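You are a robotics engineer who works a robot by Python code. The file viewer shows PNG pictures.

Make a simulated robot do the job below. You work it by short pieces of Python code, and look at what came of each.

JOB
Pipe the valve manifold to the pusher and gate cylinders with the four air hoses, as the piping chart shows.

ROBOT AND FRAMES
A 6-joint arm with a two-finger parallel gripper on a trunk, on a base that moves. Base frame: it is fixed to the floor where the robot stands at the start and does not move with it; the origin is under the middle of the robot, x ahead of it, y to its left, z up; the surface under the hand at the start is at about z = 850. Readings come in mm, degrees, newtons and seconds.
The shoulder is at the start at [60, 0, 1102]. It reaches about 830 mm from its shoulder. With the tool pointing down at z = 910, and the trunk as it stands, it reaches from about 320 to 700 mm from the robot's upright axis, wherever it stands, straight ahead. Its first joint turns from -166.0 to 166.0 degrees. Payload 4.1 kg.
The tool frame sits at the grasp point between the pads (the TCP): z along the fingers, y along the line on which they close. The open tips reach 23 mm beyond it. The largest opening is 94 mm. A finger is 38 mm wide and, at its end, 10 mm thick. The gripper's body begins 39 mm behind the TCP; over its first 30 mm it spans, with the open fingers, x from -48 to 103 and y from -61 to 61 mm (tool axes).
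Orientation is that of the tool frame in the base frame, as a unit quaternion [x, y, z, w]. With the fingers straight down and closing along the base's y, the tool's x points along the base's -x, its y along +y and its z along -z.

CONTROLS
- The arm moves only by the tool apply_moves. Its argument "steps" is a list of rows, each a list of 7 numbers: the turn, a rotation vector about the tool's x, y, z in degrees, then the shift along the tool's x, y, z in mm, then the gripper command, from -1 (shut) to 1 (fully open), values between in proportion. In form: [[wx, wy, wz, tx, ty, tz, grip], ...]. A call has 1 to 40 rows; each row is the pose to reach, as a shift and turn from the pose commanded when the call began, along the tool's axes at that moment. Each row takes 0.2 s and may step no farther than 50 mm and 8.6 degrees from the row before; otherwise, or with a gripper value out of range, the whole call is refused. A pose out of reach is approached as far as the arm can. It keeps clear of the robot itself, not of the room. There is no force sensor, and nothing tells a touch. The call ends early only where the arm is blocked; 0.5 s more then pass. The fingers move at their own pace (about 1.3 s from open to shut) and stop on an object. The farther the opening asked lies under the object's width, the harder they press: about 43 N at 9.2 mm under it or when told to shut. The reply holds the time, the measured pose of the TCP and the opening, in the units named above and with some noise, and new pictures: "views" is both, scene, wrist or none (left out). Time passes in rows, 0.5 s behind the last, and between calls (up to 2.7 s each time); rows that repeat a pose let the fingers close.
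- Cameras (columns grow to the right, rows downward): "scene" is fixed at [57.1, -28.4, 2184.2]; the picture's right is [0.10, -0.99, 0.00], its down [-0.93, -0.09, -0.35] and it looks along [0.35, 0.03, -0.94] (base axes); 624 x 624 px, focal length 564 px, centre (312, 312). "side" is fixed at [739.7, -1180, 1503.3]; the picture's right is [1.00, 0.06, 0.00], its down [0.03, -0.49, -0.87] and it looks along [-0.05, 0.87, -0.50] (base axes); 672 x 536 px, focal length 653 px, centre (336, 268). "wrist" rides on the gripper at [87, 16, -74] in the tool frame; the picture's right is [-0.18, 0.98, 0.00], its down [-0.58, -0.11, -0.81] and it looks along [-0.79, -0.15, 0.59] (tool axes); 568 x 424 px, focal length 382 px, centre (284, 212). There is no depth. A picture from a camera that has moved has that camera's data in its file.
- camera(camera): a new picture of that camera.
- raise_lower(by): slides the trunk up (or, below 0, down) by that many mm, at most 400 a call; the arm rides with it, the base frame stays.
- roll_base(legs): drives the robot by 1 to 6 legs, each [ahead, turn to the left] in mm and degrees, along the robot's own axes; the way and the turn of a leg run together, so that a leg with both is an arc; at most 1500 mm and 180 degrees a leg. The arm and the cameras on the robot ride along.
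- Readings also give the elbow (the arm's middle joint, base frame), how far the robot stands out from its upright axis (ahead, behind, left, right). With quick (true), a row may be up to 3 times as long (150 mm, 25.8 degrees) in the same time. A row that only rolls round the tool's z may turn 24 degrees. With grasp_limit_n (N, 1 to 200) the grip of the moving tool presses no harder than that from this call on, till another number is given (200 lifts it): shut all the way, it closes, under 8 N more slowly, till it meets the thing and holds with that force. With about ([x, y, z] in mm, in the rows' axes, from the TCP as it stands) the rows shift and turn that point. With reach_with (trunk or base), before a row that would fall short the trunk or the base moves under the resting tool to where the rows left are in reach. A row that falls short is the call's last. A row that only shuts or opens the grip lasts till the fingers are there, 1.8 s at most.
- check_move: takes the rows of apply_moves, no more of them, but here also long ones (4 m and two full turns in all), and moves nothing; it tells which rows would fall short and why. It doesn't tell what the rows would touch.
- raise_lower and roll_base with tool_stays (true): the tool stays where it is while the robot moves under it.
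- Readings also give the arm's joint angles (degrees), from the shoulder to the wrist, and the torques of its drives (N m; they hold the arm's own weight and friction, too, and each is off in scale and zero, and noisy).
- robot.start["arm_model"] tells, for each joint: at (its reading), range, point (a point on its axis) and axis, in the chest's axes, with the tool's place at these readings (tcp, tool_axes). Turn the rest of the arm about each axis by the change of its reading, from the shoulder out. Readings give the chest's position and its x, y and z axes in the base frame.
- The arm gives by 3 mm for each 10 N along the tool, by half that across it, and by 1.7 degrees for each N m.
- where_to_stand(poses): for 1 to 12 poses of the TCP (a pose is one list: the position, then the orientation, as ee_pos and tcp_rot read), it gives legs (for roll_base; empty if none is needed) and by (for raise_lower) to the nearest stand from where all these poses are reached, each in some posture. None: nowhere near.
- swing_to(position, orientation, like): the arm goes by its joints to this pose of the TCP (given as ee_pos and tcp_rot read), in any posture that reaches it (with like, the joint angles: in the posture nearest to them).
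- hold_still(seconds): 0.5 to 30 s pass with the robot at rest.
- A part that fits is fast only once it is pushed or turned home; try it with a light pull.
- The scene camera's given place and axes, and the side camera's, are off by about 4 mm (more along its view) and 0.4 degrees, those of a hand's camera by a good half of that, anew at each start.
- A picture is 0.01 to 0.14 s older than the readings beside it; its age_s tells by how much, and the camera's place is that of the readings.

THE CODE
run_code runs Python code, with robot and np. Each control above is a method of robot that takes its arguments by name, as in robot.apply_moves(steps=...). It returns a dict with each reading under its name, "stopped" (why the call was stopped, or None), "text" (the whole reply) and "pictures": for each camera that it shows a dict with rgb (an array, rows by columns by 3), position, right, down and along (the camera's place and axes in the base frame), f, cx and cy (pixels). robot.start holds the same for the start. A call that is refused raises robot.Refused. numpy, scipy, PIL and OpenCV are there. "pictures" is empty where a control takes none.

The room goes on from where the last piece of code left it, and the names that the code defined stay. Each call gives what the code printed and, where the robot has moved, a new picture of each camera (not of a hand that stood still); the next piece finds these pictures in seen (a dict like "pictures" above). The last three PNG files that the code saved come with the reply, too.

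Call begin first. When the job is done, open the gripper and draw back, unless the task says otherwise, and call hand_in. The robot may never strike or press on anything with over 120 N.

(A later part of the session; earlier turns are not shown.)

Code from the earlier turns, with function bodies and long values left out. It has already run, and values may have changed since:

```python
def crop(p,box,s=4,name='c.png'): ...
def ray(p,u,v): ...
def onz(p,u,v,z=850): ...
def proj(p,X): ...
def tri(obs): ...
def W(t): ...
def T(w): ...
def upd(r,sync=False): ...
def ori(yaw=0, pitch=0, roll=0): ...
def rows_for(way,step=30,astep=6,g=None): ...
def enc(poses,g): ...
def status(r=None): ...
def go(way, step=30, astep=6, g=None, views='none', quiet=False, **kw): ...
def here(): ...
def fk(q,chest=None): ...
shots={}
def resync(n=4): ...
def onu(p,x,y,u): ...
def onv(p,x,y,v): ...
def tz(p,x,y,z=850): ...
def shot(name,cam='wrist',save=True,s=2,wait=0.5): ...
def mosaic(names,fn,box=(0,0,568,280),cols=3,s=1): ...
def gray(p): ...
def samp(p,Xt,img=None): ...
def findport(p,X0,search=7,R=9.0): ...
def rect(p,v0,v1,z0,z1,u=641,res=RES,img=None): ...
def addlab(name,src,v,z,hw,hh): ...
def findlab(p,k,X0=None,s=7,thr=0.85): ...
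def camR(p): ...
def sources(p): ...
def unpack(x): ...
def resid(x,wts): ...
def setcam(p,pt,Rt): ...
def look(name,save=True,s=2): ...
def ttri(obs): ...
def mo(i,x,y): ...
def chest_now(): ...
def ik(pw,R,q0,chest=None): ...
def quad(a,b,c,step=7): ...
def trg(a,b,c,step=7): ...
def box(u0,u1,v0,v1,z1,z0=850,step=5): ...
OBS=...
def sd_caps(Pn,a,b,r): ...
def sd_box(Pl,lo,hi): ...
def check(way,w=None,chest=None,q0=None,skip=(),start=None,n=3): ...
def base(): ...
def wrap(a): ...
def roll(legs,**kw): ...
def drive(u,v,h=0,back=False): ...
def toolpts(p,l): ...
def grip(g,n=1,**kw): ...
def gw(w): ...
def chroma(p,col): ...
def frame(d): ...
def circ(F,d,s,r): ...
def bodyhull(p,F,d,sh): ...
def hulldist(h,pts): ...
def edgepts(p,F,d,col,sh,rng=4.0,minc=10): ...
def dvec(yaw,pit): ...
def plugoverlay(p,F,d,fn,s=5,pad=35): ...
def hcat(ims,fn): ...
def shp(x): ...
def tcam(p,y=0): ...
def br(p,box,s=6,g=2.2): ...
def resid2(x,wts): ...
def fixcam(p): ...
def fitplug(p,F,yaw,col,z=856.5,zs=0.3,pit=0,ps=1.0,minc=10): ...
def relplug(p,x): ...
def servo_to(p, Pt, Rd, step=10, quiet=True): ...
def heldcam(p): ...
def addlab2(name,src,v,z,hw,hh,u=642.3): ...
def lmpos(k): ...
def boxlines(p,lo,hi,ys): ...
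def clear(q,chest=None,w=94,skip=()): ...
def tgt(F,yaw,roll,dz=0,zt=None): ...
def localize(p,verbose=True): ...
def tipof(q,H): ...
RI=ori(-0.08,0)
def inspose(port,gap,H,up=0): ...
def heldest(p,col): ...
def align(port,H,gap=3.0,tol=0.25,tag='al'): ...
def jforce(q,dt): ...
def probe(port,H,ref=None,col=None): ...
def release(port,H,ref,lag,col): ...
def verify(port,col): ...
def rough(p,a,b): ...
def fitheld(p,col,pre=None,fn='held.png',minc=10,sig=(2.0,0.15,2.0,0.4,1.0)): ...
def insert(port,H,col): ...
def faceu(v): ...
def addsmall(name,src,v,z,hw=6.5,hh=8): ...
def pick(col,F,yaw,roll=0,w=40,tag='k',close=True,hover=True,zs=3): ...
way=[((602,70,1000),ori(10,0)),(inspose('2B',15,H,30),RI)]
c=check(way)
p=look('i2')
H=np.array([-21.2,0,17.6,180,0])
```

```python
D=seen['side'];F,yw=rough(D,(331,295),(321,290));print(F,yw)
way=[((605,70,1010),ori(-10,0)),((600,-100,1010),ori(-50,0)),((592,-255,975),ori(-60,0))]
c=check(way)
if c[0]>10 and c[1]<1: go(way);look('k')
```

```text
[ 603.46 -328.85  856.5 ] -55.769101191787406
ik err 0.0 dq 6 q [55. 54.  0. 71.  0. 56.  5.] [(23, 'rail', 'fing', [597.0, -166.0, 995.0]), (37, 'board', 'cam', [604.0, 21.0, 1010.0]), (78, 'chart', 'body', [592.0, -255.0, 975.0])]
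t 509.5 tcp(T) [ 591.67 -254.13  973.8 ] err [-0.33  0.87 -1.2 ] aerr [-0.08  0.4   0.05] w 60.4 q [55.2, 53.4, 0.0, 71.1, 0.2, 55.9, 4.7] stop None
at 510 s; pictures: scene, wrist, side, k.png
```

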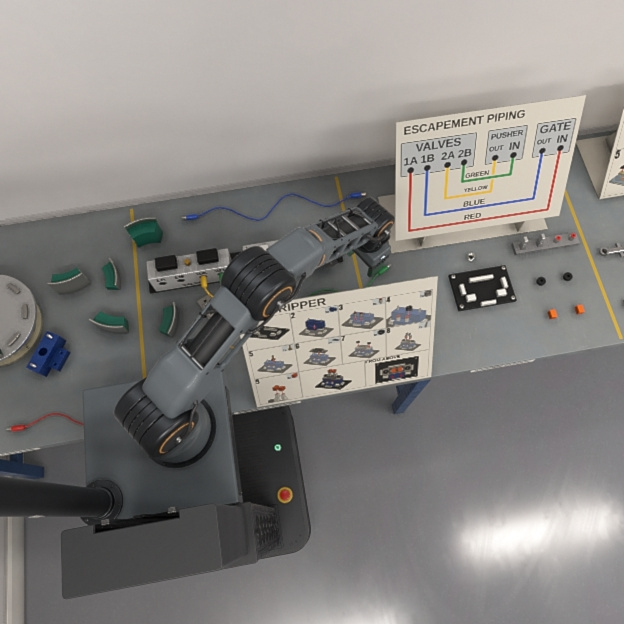

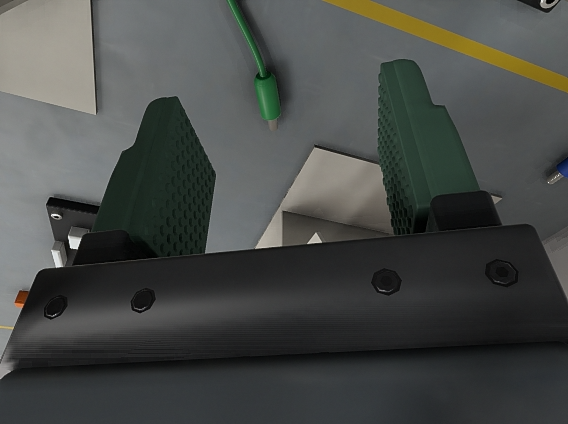

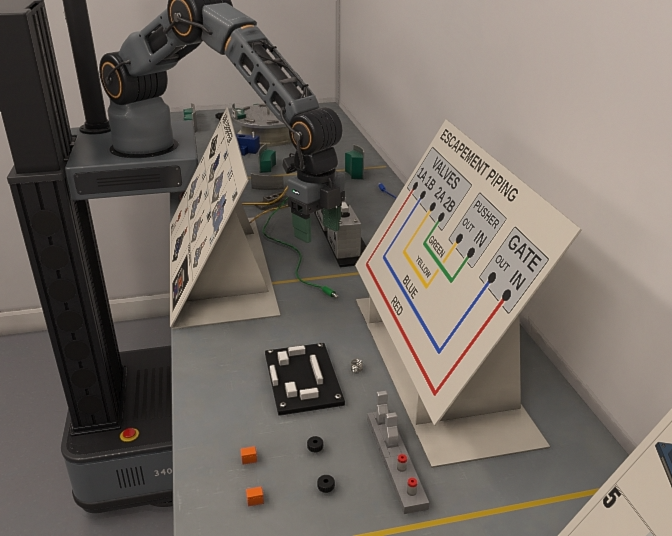

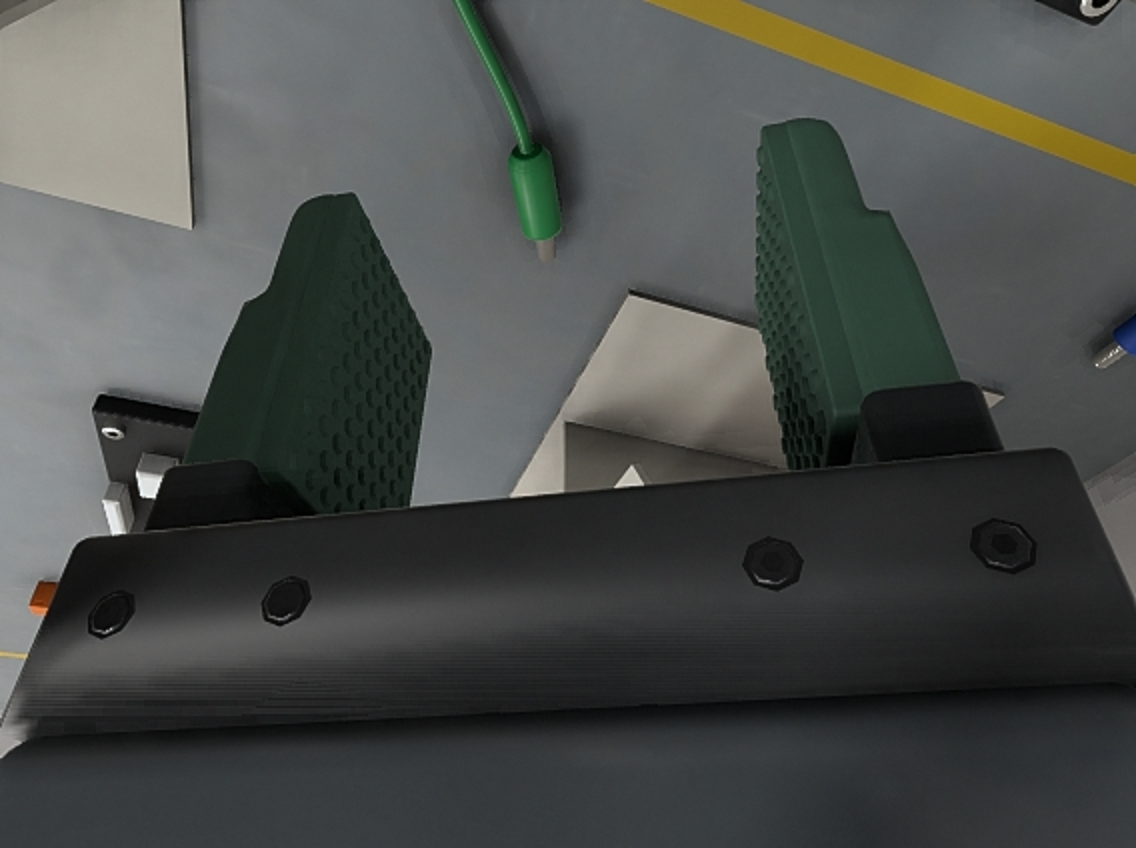

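```python
p=shots['k'];print('chart foot',tz(p,630/2,293/2,852),'corner',onv(p,633/2,464/2,-345),ttri([(p,633/2,464/2),(D,356,265)]))
F,yw=rough(p,(542/2,229/2),(529/2,154/2));x,n,e=fitplug(p,F,yw,'green',zs=1);print(x,n,e)
c,Rc=chest_now()
for du in (0,85): check([tgt(x[:2],x[3],0,30),tgt(x[:2],x[3],0)],w=34,chest=(c+W([du,0,0]),Rc))
```

```text
chart foot [ 646.31 -344.59  852.  ] corner [ 643.75 -345.    925.37] (array([ 645.23, -346.47,  924.7 ]), [[1.2, 0.8], [-0.4, 0.3]])
[ 606.74 -323.78  856.37  -63.27    0.02] 79 0.18938038464693818
ik err 0.0 dq 7 q [57. 75.  0. 47. -0. 58.  6.] [(5, 'chart', 'body', [597.0, -305.0, 874.0]), (8, 'board', 'elbow', [597.0, -305.0, 874.0]), (47, 'rail', 'fing', [593.0, -268.0, 957.0])]
ik err 0.0 dq 10 q [65. 66.  0. 66. -0. 48. -1.] [(5, 'chart', 'body', [597.0, -305.0, 874.0]), (38, 'board', 'upper', [597.0, -305.0, 874.0]), (47, 'rail', 'fing', [593.0, -268.0, 957.0])]
at 510 s; pictures: none, as the robot has not moved
```

```python
OBS['chart']=np.vstack([quad((643,-765,925),(643,-345,925),(790,-765,1187),5)]+[np.vstack([quad((655,v,850),(808,v,850),(655,v,940)),trg((655,v,940),(808,v,940),(760,v,1130))]) for v in(-425,-689)])
go([((592,-255,1000),None)],quiet=True)
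roll([[85,0]],tool_stays=True);resync(1)
c=check([tgt(x[:2],x[3],0,30),tgt(x[:2],x[3],0)],w=34)
if c[0]>=9 and c[1]<1:
    x=pick('green',x[:2],x[3],w=34)
    go([(here()+(-4,8,15),None)],step=5,quiet=True)
    p=look('h7',save=False);fitheld(p,'green',minc=6)
```

```text
base (array([ 292.95,  214.04, 1154.1 ]), np.float64(-0.12779482743124917)) None
t 512.9 tcp(T) [ 591.84 -252.1   998.5 ] err [-86.5    3.33  -0.68] aerr [-0.15  0.3   0.06] w 60.4 q [62.8, 43.0, 0.0, 85.6, 0.1, 51.7, -2.9] stop None
ik err 0.0 dq 4 q [65. 66.  0. 66. -0. 48. -1.] [(9, 'chart', 'body', [597.0, -305.0, 874.0]), (38, 'board', 'upper', [597.0, -305.0, 874.0]), (50, 'rail', 'body', [596.0, -294.0, 923.0])]
plug [ 606.03 -323.38  857.4   -63.35    0.3 ] 117 0.19 in tool [-20.41  -0.38  47.3 ] [-1. -0. -0.]
plug [ 606.48 -323.45  857.14  -63.37    0.25] 94 0.19 in tool [-19.96   0.28  25.31] [-1. -0. -0.]
plug [ 606.16 -322.7   857.67  -63.48    0.09] 110 0.17 in tool [-19.57   0.43  17.51] [-1. -0. -0.]
plug [ 606.05 -323.49  857.76  -63.67   -0.14] 99 0.2 in tool [-21.06  -0.07  17.67] [-1.    0.   -0.01]
t 520.6 tcp(T) [ 596.53 -303.59  875.2 ] err [ 0.04 -1.38  0.56] aerr [ 0.37 -0.16 -0.18] w 17.2 q [64.4, 65.4, 0.0, 66.9, -0.6, 47.9, -0.4] stop None
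t 521.8 tcp(T) [ 596.53 -303.59  875.2 ] err [ 0.04 -1.38  0.56] aerr [ 0.26 -0.11 -0.18] w 11.3 q [64.4, 65.4, 0.0, 66.8, -0.6, 47.9, -0.4] stop None
held [-21.46   0.04  18.01 180.06  -0.75] 42 0.19 tip [-34.66   0.02  17.84]
at 524 s; pictures: scene, wrist, side, pick.png, held.png
```

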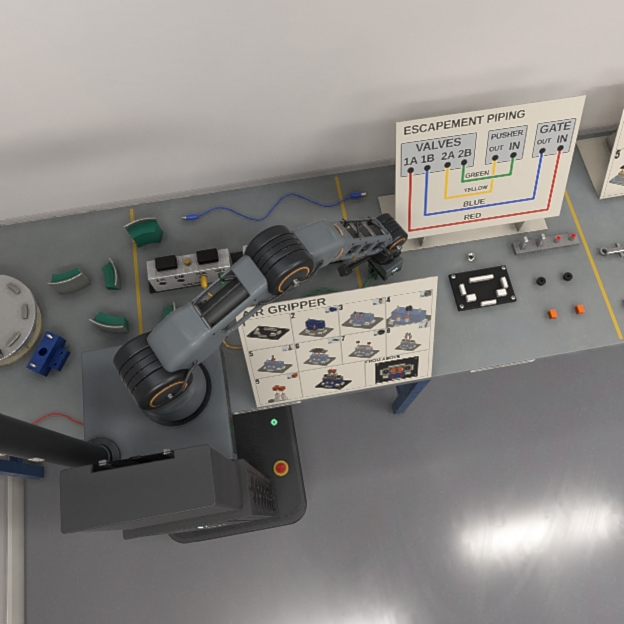

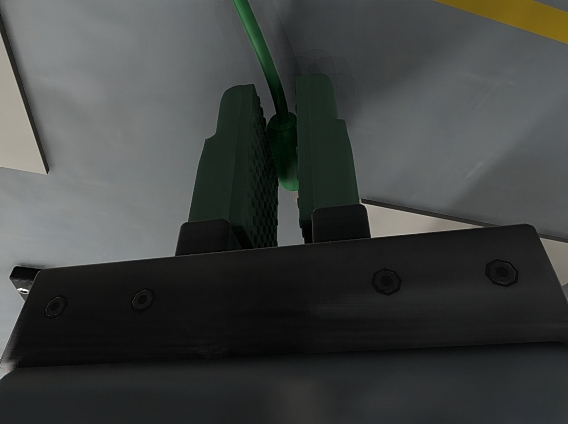

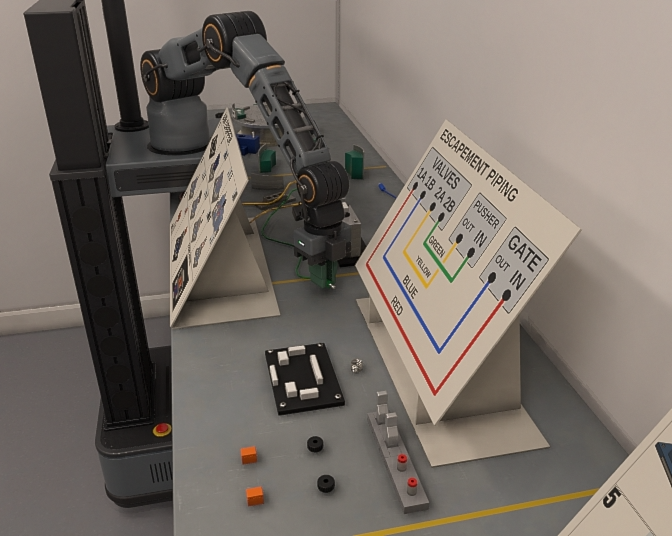

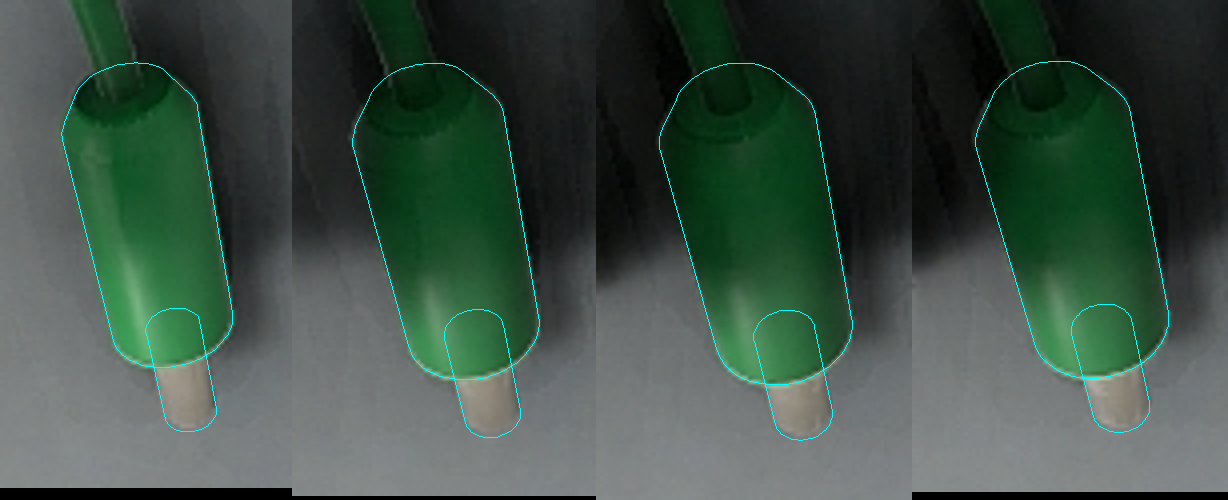

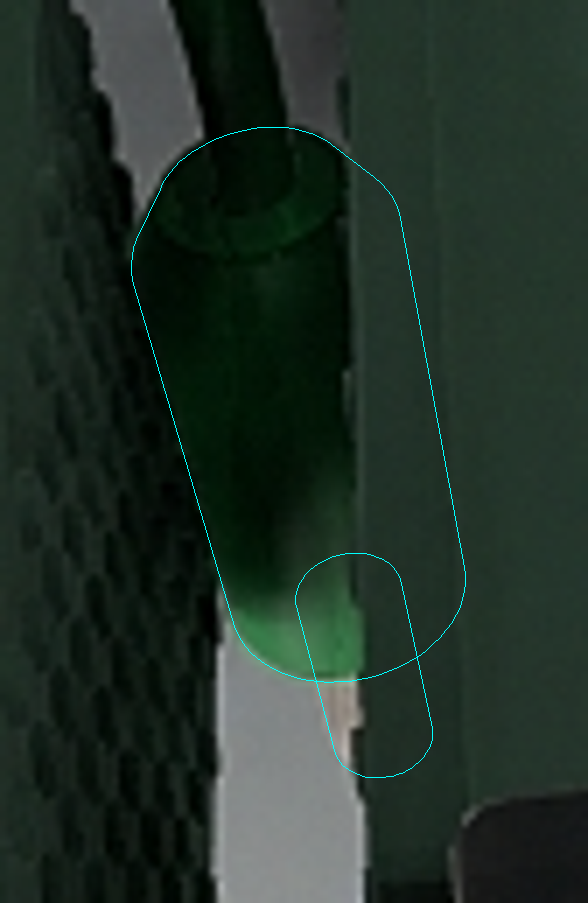

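```python
H=np.array([-21.2,0,17.8,180,0])
way=[((588,-270,950),ori(-50,0)),((598,-220,1030),ori(-25,0)),((605,-130,1150),ori(-10,0)),((605,30,1255),ori(0,0))]
c=check(way)
assert c[0]>12 and c[1]<1
go(way,step=14)
roll([[-85,0]],tool_stays=True);resync(1)
way=[((605,45,1100),RI),((605,45,980),RI),((600,-20,970),RI),(inspose('PI',15,H,30),RI)]
c=check(way)
assert c[0]>12 and c[1]<1
go(way,step=12);p=look('i3');q=localize(p);fitheld(p,'green',minc=6)
```

```text
ik err 0.0 dq 5 q [ 36. -11.   0. 113.  -0.  78. -36.] [(33, 'board', 'cam', [598.0, -220.0, 1030.0]), (36, 'rail', 'body', [591.0, -286.0, 910.0]), (38, 'chart', 'body', [591.0, -286.0, 910.0])]
t 531.3 tcp(T) [ 603.85   30.33 1254.4 ] err [-1.15  0.33 -0.6 ] aerr [ 0.13 -0.1   0.13] w 11.3 q [36.1, -11.2, 0.0, 113.5, -0.1, 77.5, -36.1] stop None
base (array([ 206.27,  215.07, 1154.5 ]), np.float64(-0.21121621295859197)) None
t 533.7 tcp(T) [ 602.45   26.88 1253.8 ] err [83.42 -3.66 -1.61] aerr [ 0.02 -0.09  0.17] w 11.3 q [28.7, 1.9, 0.0, 100.0, -0.1, 77.9, -28.7] stop None
ik err 0.0 dq 4 q [ 38.  34.   0. 114.   0.  32. -38.] [(27, 'rail', 'fing', [600.0, -20.0, 970.0]), (32, 'board', 'cam', [605.0, 45.0, 1052.0]), (94, 'gray', 'fing', [605.0, 45.0, 980.0])]
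t 541.0 tcp(T) [591.5  -41.76 949.5 ] err [-1.57  0.96  0.98] aerr [ 0.02 -0.11  0.18] w 11.3 q [38.2, 33.9, 0.0, 114.2, -0.1, 31.8, -38.1] stop None
loc ['GO', 'GI', 'lOUTp', 'lOUTg', 'lINg', 'lGA', 'lTE', 'sP1', 'sG0', 'sG1', 'sG2', 'sG3', 'sO1', 'sO2', 'sO3', 'sO4'] d [ 0.33 -0.29 -0.68] rms px 0.06 sd [0.08 0.07 0.07]
held [-20.75   0.05  17.64 180.1   -0.53] 27 0.17 tip [-33.95   0.03  17.51]
at 542 s; pictures: scene, wrist, side, i3.png, held.png
```

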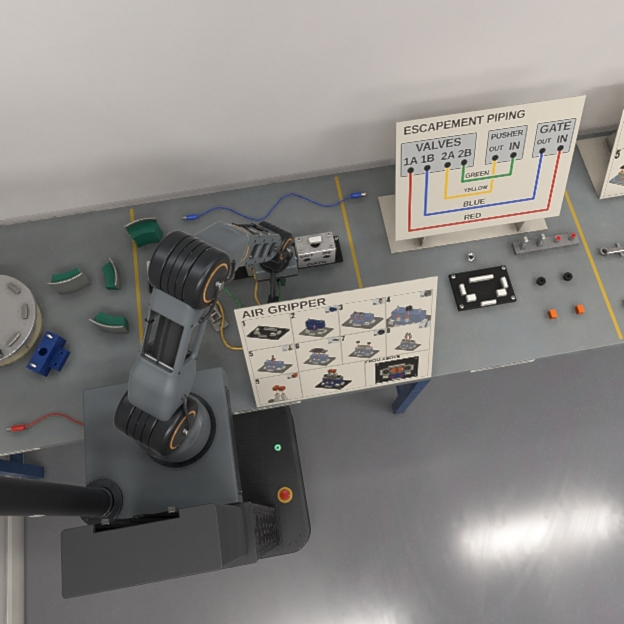

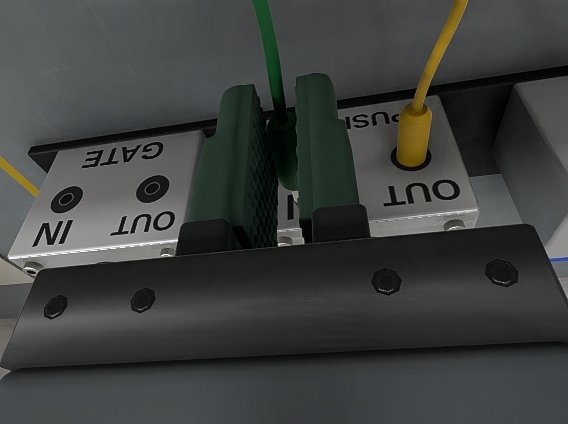

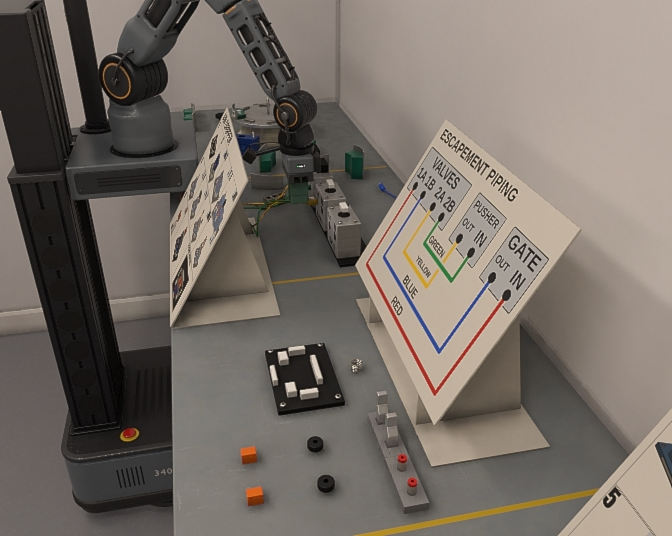

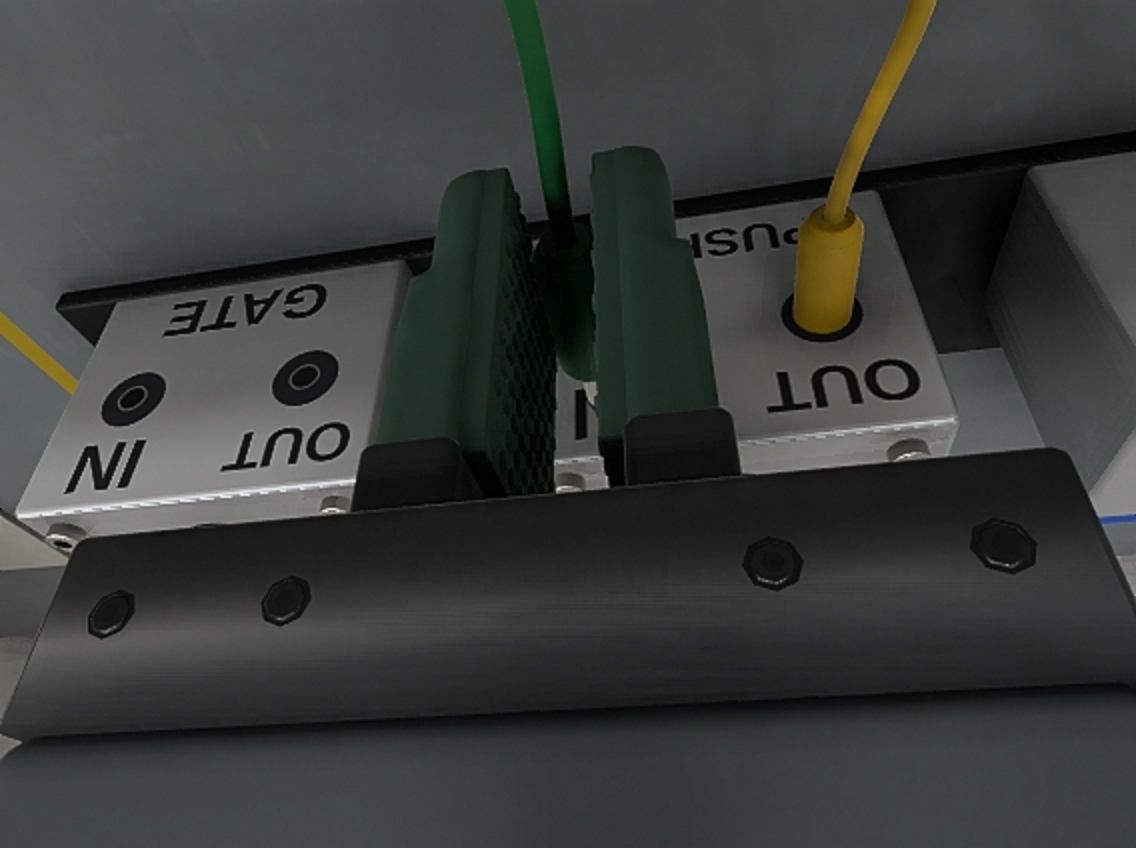

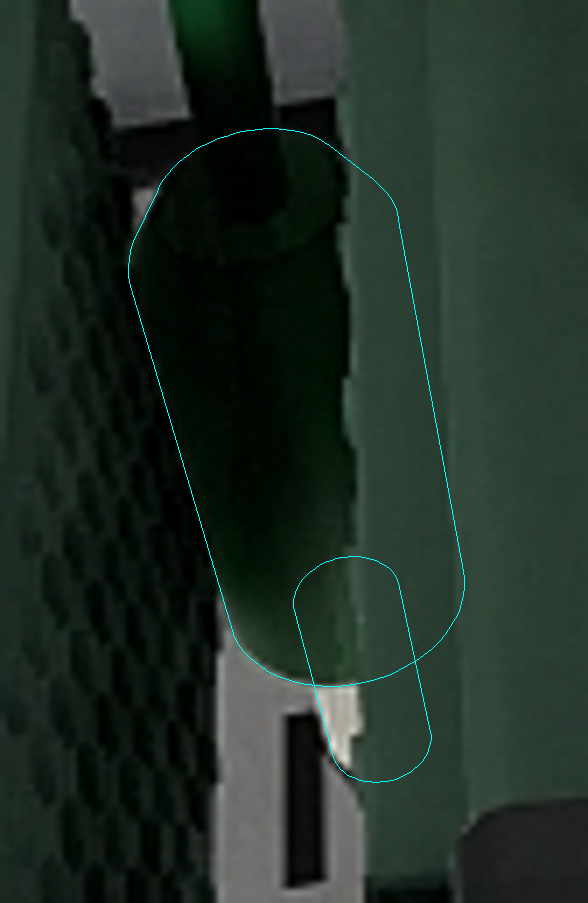

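```python
H=np.array([-21.1,0,17.75,180,0])
insert('PI',H,'green')
```

```text
loc ['GO', 'GI', 'lOUTp', 'lOUTg', 'lINg', 'lGA', 'lTE', 'sP1', 'sG0', 'sG1', 'sG2', 'sG3', 'sO1', 'sO2', 'sO3', 'sO4'] d [ 0.34 -0.28 -0.69] rms px 0.06 sd [0.08 0.07 0.07]
loc ['GO', 'GI', 'lGA', 'lTE', 'sP1', 'sG0', 'sG1', 'sG2', 'sG3'] d [ 0.18  0.   -1.16] rms px 0.04 sd [0.1  0.09 0.1 ]
tip err [-4.52 -0.73 -0.63]
tip err [-4.36  0.24  0.29]
depth -4.36 lat 0.24 0.28 lag [0. 0. 0.] F [0. 0. 0.] dir [-0.28  0.03]
depth -2.45 lat -0.08 0.08 lag [-0.1  -0.2  -0.04] F [-0. -0.  0.] dir [-0.26  0.04]
depth -0.82 lat 0.55 -0.01 lag [-0.46  0.4  -0.07] F [0. 0. 0.] dir [-0.28  0.02]
depth 0.62 lat 0.13 -0.06 lag [-1.01  0.3  -0.13] F [-0.  0.  1.] dir [-0.27  0.02]
depth 3.39 lat 0.04 -0.07 lag [-0.24  0.17 -0.12] F [ 2. -1.  1.] dir [-0.22 -0.01]
depth 4.74 lat 0.06 -0.12 lag [-0.82  0.18 -0.02] F [4. 1. 2.] dir [-0.24 -0.26]
depth 6.82 lat 0.07 -0.04 lag [-0.75  0.2   0.04] F [3. 1. 2.] dir [-0.26 -0.21]
depth 7.22 lat 0.05 -0.05 lag [-2.31  0.16  0.07] F [5. 1. 2.] dir [-0.25 -0.3 ]
depth 8.22 lat 0.04 -0.07 lag [-3.28  0.12  0.12] F [7. 3. 3.] dir [-0.24 -0.42]
depth 9.07 lat 0.05 -0.09 lag [-4.39  0.14  0.19] F [9. 4. 3.] dir [-0.26 -0.56]
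depth 12.06 lat 0.02 -0.04 lag [-3.46  0.16  0.12] F [ 9.  5. -1.] dir [-0.3  -0.36]
depth 13.48 lat 0.03 -0.11 lag [-4.    0.21  0.12] F [10.  6.  2.] dir [-0.34 -0.47]
depth 13.49 lat 0.03 -0.14 lag [-5.92  0.18  0.23] F [15.  9.  4.] dir [-0.33 -0.71]
depth 13.50 lat 0.03 -0.16 lag [-7.85  0.15  0.31] F [19. 11.  6.] dir [-0.32 -0.89]
depth 13.52 lat 0.03 -0.20 lag [-9.77  0.18  0.4 ] F [24. 16.  7.] dir [-0.4  -1.11]
pull
depth 13.49 lat 0.04 -0.05 lag [ 2.1   0.18 -0.14] F [-5. -2.  1.] dir [-0.18  0.07]
depth 13.50 lat 0.02 -0.14 lag [-5.75  0.14  0.22] F [15.  9.  4.] dir [-0.3 -0.7]
t 570.2 tcp(T) [622.63 -44.23 918.8 ] err [-1.9  -1.29  0.94] aerr [0.3  0.22 0.1 ] w 28.4 q [35.7, 41.4, 0.0, 107.4, -0.3, 31.4, -35.4] stop None
t 573.2 tcp(T) [608.04 -42.13 964.5 ] err [-1.48  0.81  1.64] aerr [0.3  0.22 0.1 ] w 60.3 q [36.8, 33.7, 0.0, 111.0, -0.3, 35.6, -36.6] stop None
loc ['GI', 'lIN', 'lINg', 'lTE', 'sP1', 'sP2', 'sG1', 'sG2', 'sG3'] d [ 0.3  -0.23 -0.82] rms px 0.05 sd [0.12 0.09 0.11]
seated: collar - port [0.16 0.16 0.01] [-0.    0.71] 107 0.18
at 574 s; pictures: scene, wrist, side, vPI.png, a.png
```

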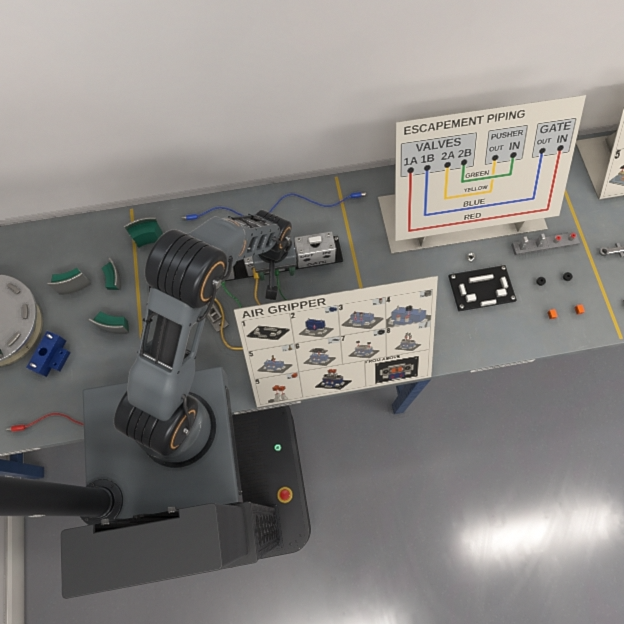

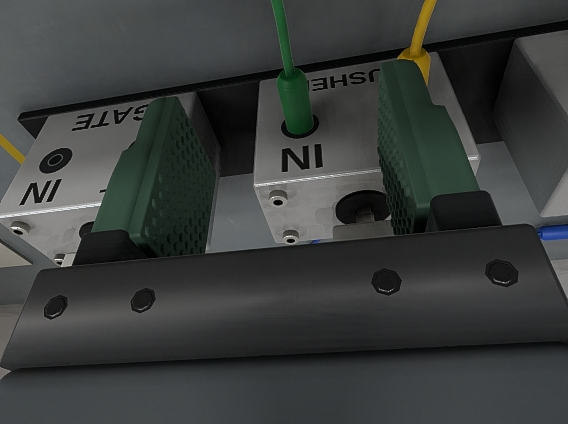

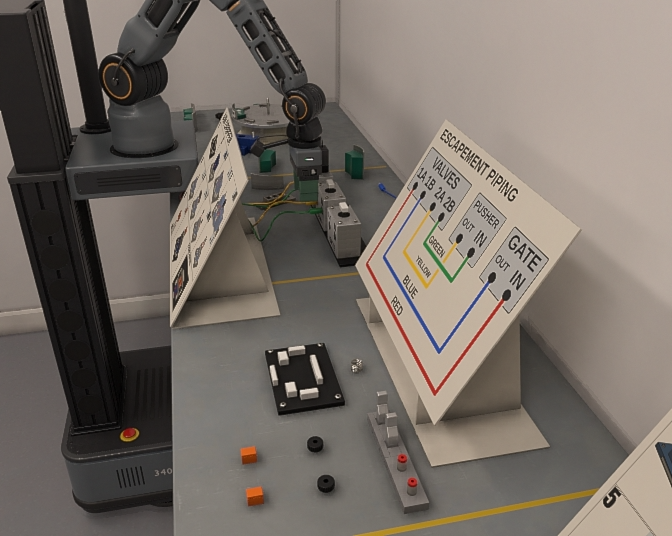

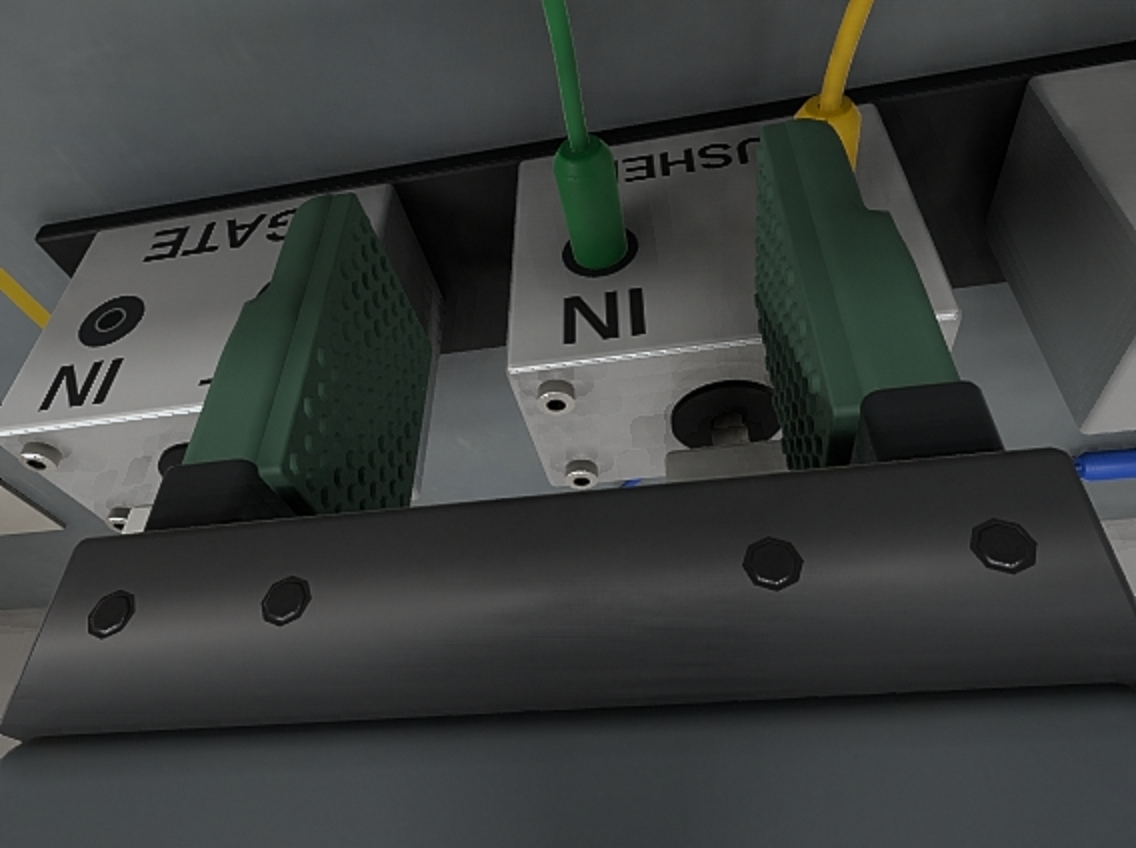

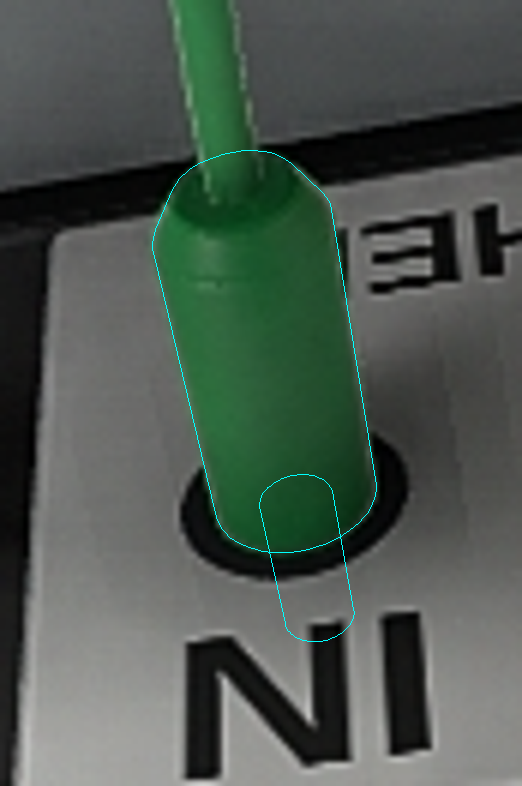

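```python
way=[((608,-20,1000),RI),((605,130,1030),RI),((590,200,1200),None),((570,215,1300),None)]
c=check(way);assert c[0]>12
go(way)
roll([[-146,0]]);resync(1)
way=[((400,450,1150),ori(45,0)),((358,570,960),ori(88,-5))]
c=check(way);go(way,g=gw(40));look('k')
```

```text
ik err 0.0 dq 4 q [ -0. -13.   0. 108.   0.  85.   0.] [(30, 'rail', 'fing', [609.0, -31.0, 981.0]), (34, 'board', 'cam', [607.0, 23.0, 1009.0]), (121, 'gray', 'fing', [607.0, 23.0, 1009.0])]
t 578.0 tcp(T) [ 568.4   216.52 1301.1 ] err [-1.6   1.52  1.1 ] aerr [0.11 0.02 0.18] w 60.3 q [-0.6, -13.5, 0.0, 107.6, -0.1, 86.0, 0.6] stop None
base (array([  62.25,  213.82, 1153.5 ]), np.float64(-0.21672960667395572)) None
t 579.6 tcp(T) [ 422.51  216.74 1301.7 ] err [-1.54  1.92  3.25] aerr [0.12 0.04 0.17] w 60.3 q [-0.4, -13.4, 0.0, 107.6, -0.1, 86.0, 0.4] stop None
ik err 0.0 dq 4 q [-58.  36.   0. 108.  -4.  40. -27.] [(27, 'others', 'fing', [358.0, 570.0, 960.0]), (206, 'board', 'fing', [422.0, 235.0, 1289.0]), (250, 'brass', 'fing', [383.0, 498.0, 1074.0])]
t 584.1 tcp(T) [357.2  570.54 959.5 ] err [-0.8   0.54 -0.5 ] aerr [-0.21  0.12 -0.16] w 40.3 q [-57.8, 35.8, 0.0, 108.0, -3.6, 40.8, -27.9] stop None
at 585 s; pictures: scene, wrist, side, k.png
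```

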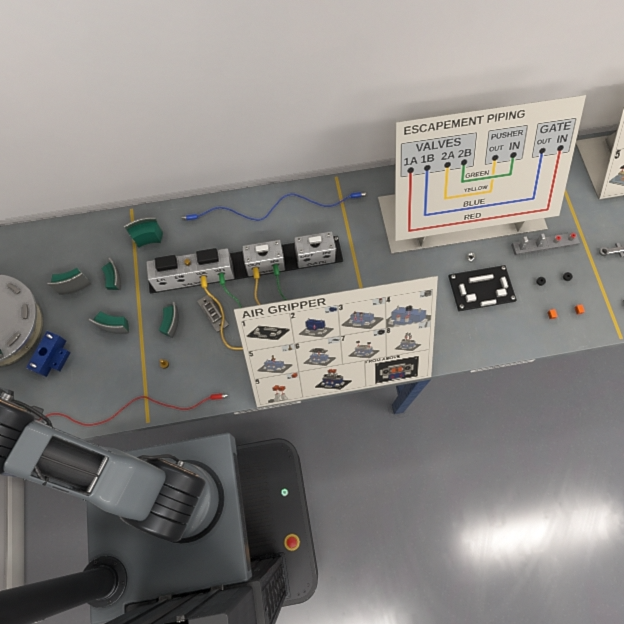

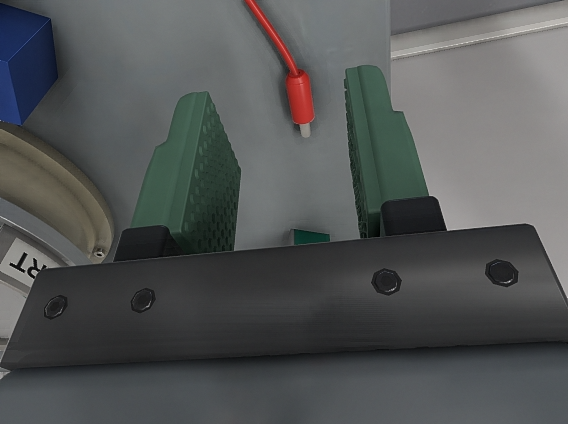

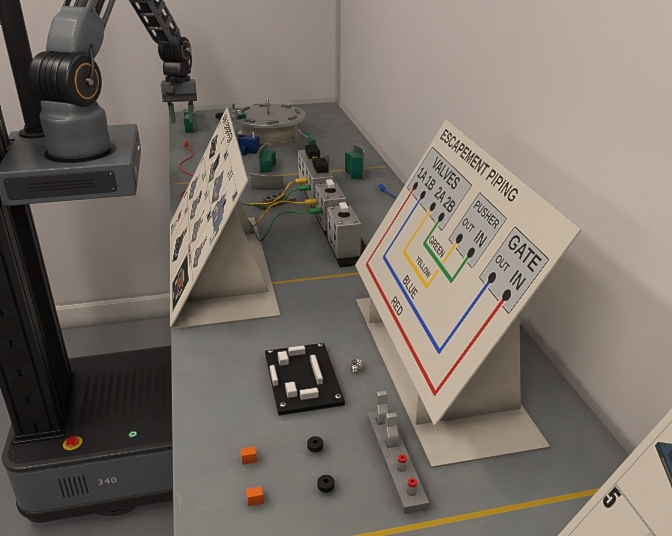

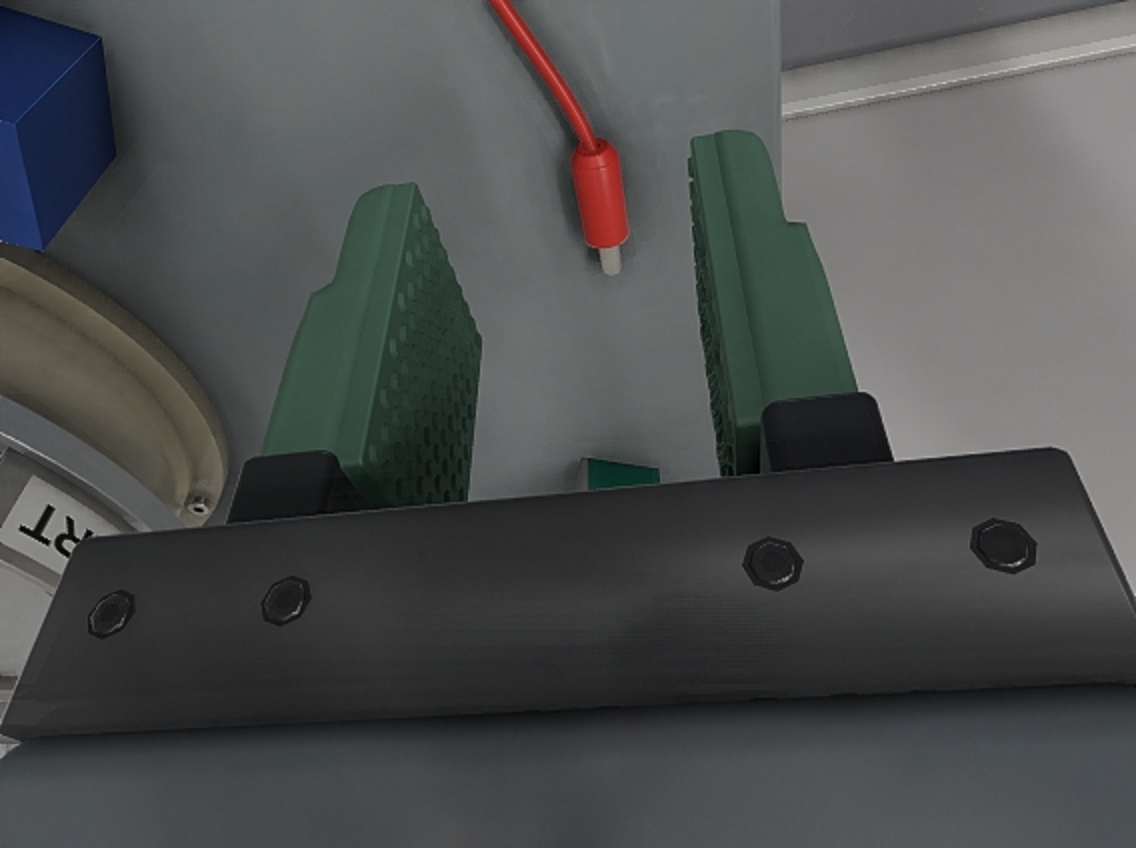

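```python
p=shots['k'];a=tz(p,102/2,38/2);print('blue block',a,tz(p,115/2,153/2),onv(p,17/2,122/2,a[1]))
F,yw=rough(p,(607/2,237/2),(595/2,148/2));x,n,e=fitplug(p,F,yw,'red',zs=1);print(x,n,e)
if a[0]>432 or True:
    OBS['others']=np.vstack([box(500,760,335,560,895,step=12),box(min(a[0],tz(p,115/2,153/2)[0])-2,540,470,600,915,step=8),box(470,760,600,900,940,step=15)])
c=check([tgt(x[:2],x[3],0,30),tgt(x[:2],x[3],0)],w=36)
assert c[0]>=8
x=pick('red',x[:2],x[3],w=36)
go([(here()+(0,0,15),None)],step=5,quiet=True)
p=look('h8',save=False);fitheld(p,'red')
way=[((360,580,1000),ori(88,0)),((360,520,1180),ori(85,0)),((365,470,1330),ori(80,0,-15)),((385,450,1470),ori(70,0,-25))]
c=check(way);assert c[0]>=8 and c[1]<1
go(way,step=14);upd(robot.hold_still(seconds=1.5))
```

```text
blue block [471.48 543.67 850.  ] [488.53 571.54 850.  ] [472.36 543.67 891.71]
[358.8  622.06 856.39  87.66   0.06] 88 0.18419915972842205
ik err 0.0 dq 3 q [-59.  49.   0. 102.   0.  28. -29.] [(49, 'others', 'body', [358.0, 601.0, 904.0]), (237, 'brass', 'cam', [358.0, 601.0, 874.0]), (279, 'greenF', 'cam', [358.0, 601.0, 874.0])]
plug [358.64 621.18 857.26  87.6    0.06] 123 0.19 in tool [-19.76  -2.7   47.01] [-1. -0. -0.]
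plug [359.16 621.81 857.29  87.74   0.17] 125 0.19 in tool [-22.26   0.09  25.04] [-1.  0.  0.]
plug [358.64 621.62 857.48  87.69   0.1 ] 130 0.18 in tool [-20.39   0.27  17.88] [-1.   -0.   -0.01]
t 590.0 tcp(T) [357.64 601.11 875.2 ] err [-2.91  0.13  0.29] aerr [ 0.04  0.02 -0.17] w 17.2 q [-58.9, 49.4, 0.0, 102.0, -0.2, 28.8, -28.9] stop None
t 591.0 tcp(T) [358.69 601.12 876.1 ] err [-1.87  0.14  1.19] aerr [ 0.04  0.02 -0.17] w 11.2 q [-58.9, 49.4, 0.0, 102.0, -0.2, 28.9, -28.9] stop None
held [-20.3   -0.03  17.74 180.09  -1.09] 67 0.2 tip [-33.5   -0.05  17.49]
ik err 0.0 dq 6 q [-54.  -2.   0.  69. -25. 104. -24.] [(48, 'others', 'body', [360.0, 597.0, 912.0]), (242, 'brass', 'cam', [360.0, 597.0, 912.0]), (283, 'greenF', 'cam', [360.0, 597.0, 912.0])]
t 602.7 tcp(T) [ 384.97  451.89 1470.6 ] err [-0.03  1.89  0.6 ] aerr [-0.15 -0.09 -0.16] w 11.2 q [-53.9, -1.4, 0.0, 68.6, -24.5, 104.1, -24.4] stop None
at 605 s; pictures: scene, wrist, side, pick.png, held.png
```

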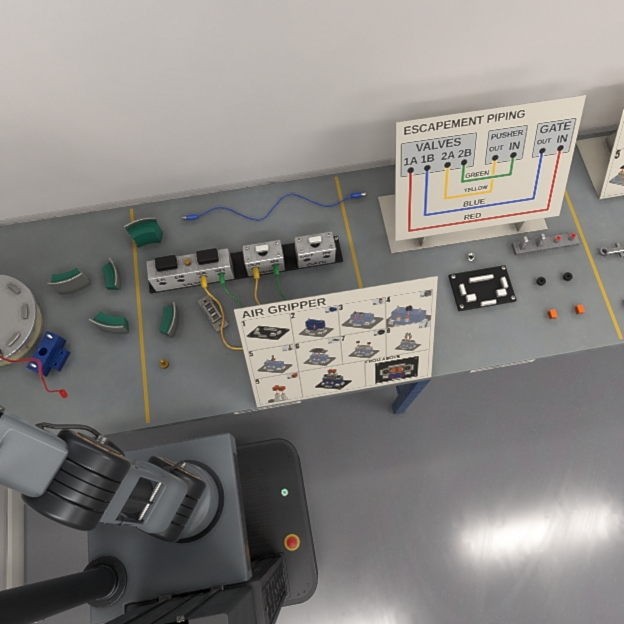

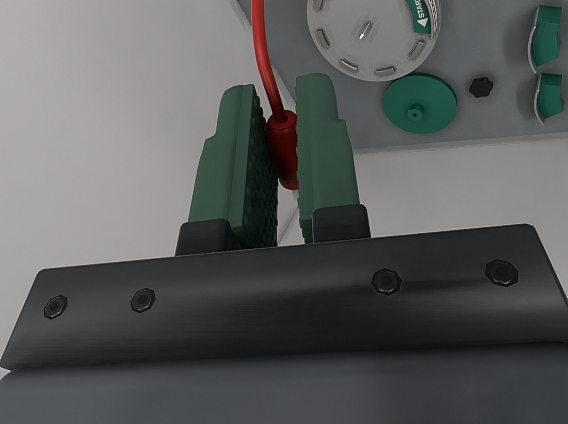

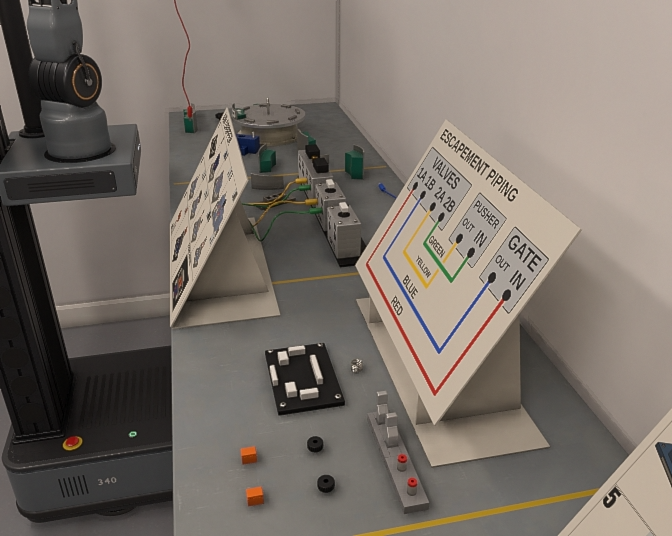

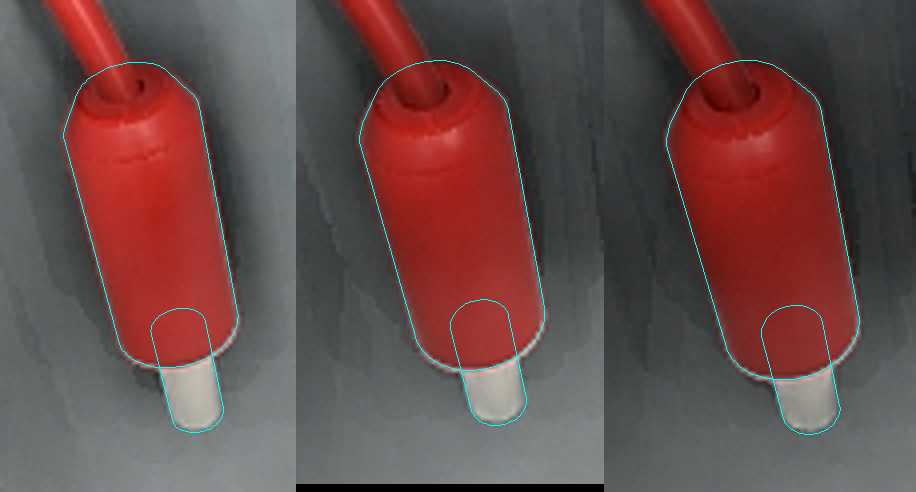

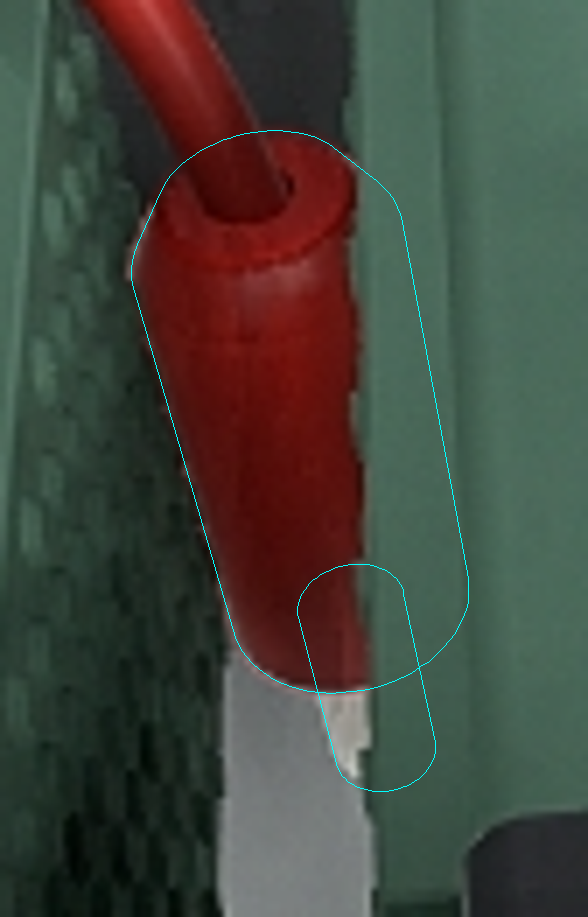

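```python
way=[((455,250,1475),ori(55,0,-22))]
c=check(way);assert c[1]<1
go(way,step=10)
roll([[144,0]]);resync(1)
way=[((595,0,1470),ori(55,0,-30)),((590,-205,1430),ori(55,0,-35))]
c=check(way);assert c[1]<1
go(way,step=10);upd(robot.hold_still(seconds=1.5))
way=[((590,-210,1355),ori(55,0,-33)),((590,-155,1318),ori(55,0,-28)),((593,-65,1250),ori(55,0,-20)),((598,30,1165),ori(50,0,-10)),((603,120,1075),ori(40,0,0))]
c=check(way);assert c[0]>=12 and c[1]<1
go(way,step=12)
```

```text
ik err 0.0 dq 5 q [-15.  -8.   0.  74. -17.  99. -45.] [(290, 'board', 'upper', [393.0, 428.0, 1471.0]), (351, 'brass', 'upper', [393.0, 428.0, 1471.0]), (410, 'greenF', 'upper', [393.0, 428.0, 1471.0])]
t 613.4 tcp(T) [ 455.92  249.81 1475.2 ] err [ 0.92 -0.19  0.2 ] aerr [-0.    0.1  -0.12] w 11.2 q [-14.9, -7.6, 0.0, 73.7, -16.8, 98.9, -45.2] stop None
base (array([ 204.32,  215.53, 1154.6 ]), np.float64(-0.21121621295859197)) None
t 615.2 tcp(T) [ 597.43  249.18 1475.8 ] err [ 1.47 -1.09 -0.08] aerr [-0.02 -0.12 -0.15] w 11.2 q [-14.9, -7.7, 0.0, 73.7, -16.8, 98.9, -45.2] stop None
ik err 0.0 dq 5 q [  56.   16.    0.   58.   13.   74. -111.] [(186, 'board', 'upper', [598.0, 225.0, 1474.0]), (255, 'brass', 'upper', [598.0, 225.0, 1474.0]), (273, 'wall', 'body', [598.0, 225.0, 1474.0])]
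t 628.0 tcp(T) [ 588.48 -205.05 1431.2 ] err [-1.52 -0.05  1.2 ] aerr [ 0.02 -0.14  0.16] w 11.2 q [56.2, 16.3, 0.0, 57.0, 12.8, 74.1, -111.3] stop None
ik err 0.0 dq 6 q [ 15.   8.   0. 126.   0.  46. -56.] [(45, 'board', 'cam', [603.0, 120.0, 1075.0]), (110, 'rail', 'fing', [603.0, 120.0, 1075.0]), (178, 'greenF', 'fing', [603.0, 120.0, 1075.0])]
t 641.1 tcp(T) [ 603.9  120.1 1076.3] err [0.9 0.1 1.3] aerr [ 0.06 -0.36 -0.31] w 11.2 q [15.5, 8.2, 0.0, 125.4, 0.4, 46.2, -56.3] stop None
at 641 s; pictures: scene, wrist, side
```

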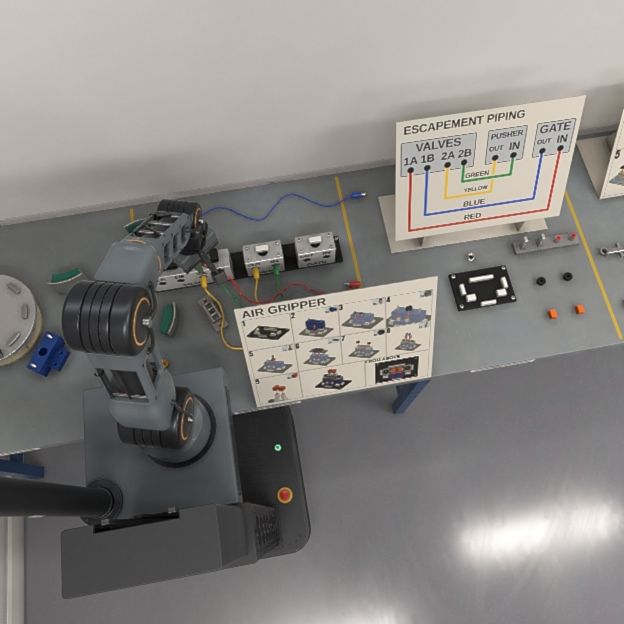

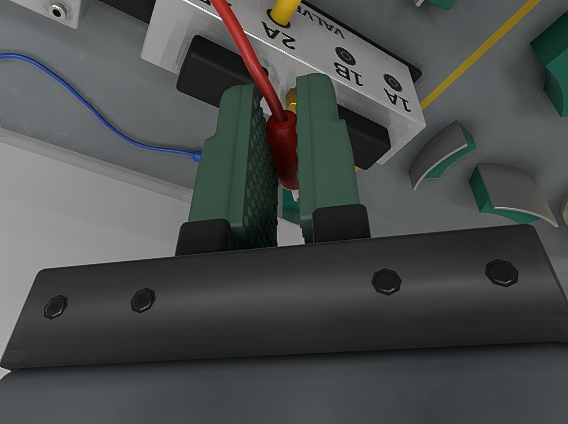

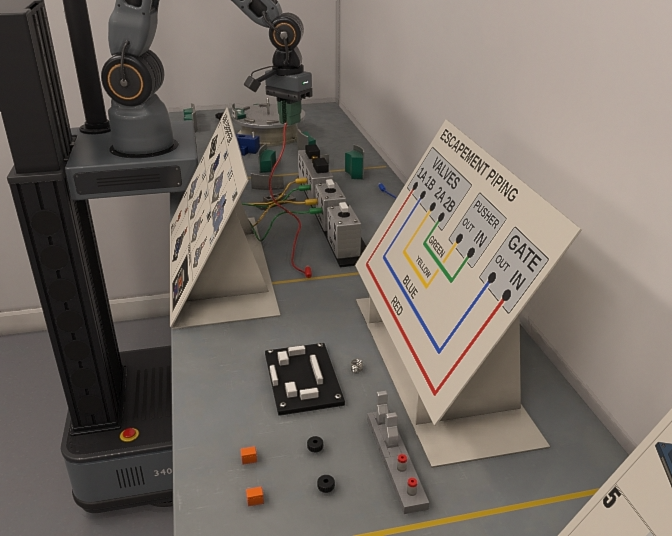

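```python
OBS['greenF']=np.vstack([box(513,560,222,264,892),box(560,596,216,248,887)])
H=np.array([-20.4,0,17.8,180,0])
way=[((603,190,1010),ori(20,0)),(inspose('1A',12,H,30),RI)]
c=check(way+[(inspose('1A',9,H),RI)],n=4)
go(way,step=12);p=look('i4');q=localize(p);fitheld(p,'red')
```

```text
ik err 0.0 dq 8 q [ -4.  31.   0. 130.   0.  18.   4.] [(8, 'greenF', 'fing', [600.0, 238.0, 918.0]), (23, 'rail', 'fing', [600.0, 238.0, 918.0]), (53, 'board', 'cam', [603.0, 138.0, 1059.0]), (60, 'gray', 'fing', [600.0, 238.0, 918.0])]
t 644.5 tcp(T) [596.89 238.62 949.9 ] err [-0.39  0.98  1.83] aerr [-0.02  0.11  0.05] w 11.2 q [-4.4, 25.3, 0.0, 131.5, 0.1, 23.2, 4.2] stop None
loc ['l2A', 'lVES', 'sV1', 'sV2', 'sV3', 'sV4', 's2a', 's2b', 's2c'] d [ 0.9   0.11 -0.95] rms px 0.04 sd [0.16 0.12 0.14]
held [-20.69   0.01  18.04 179.83  -0.3 ] 46 0.16 tip [-33.89   0.05  17.97]
at 645 s; pictures: scene, wrist, side, i4.png, held.png
```

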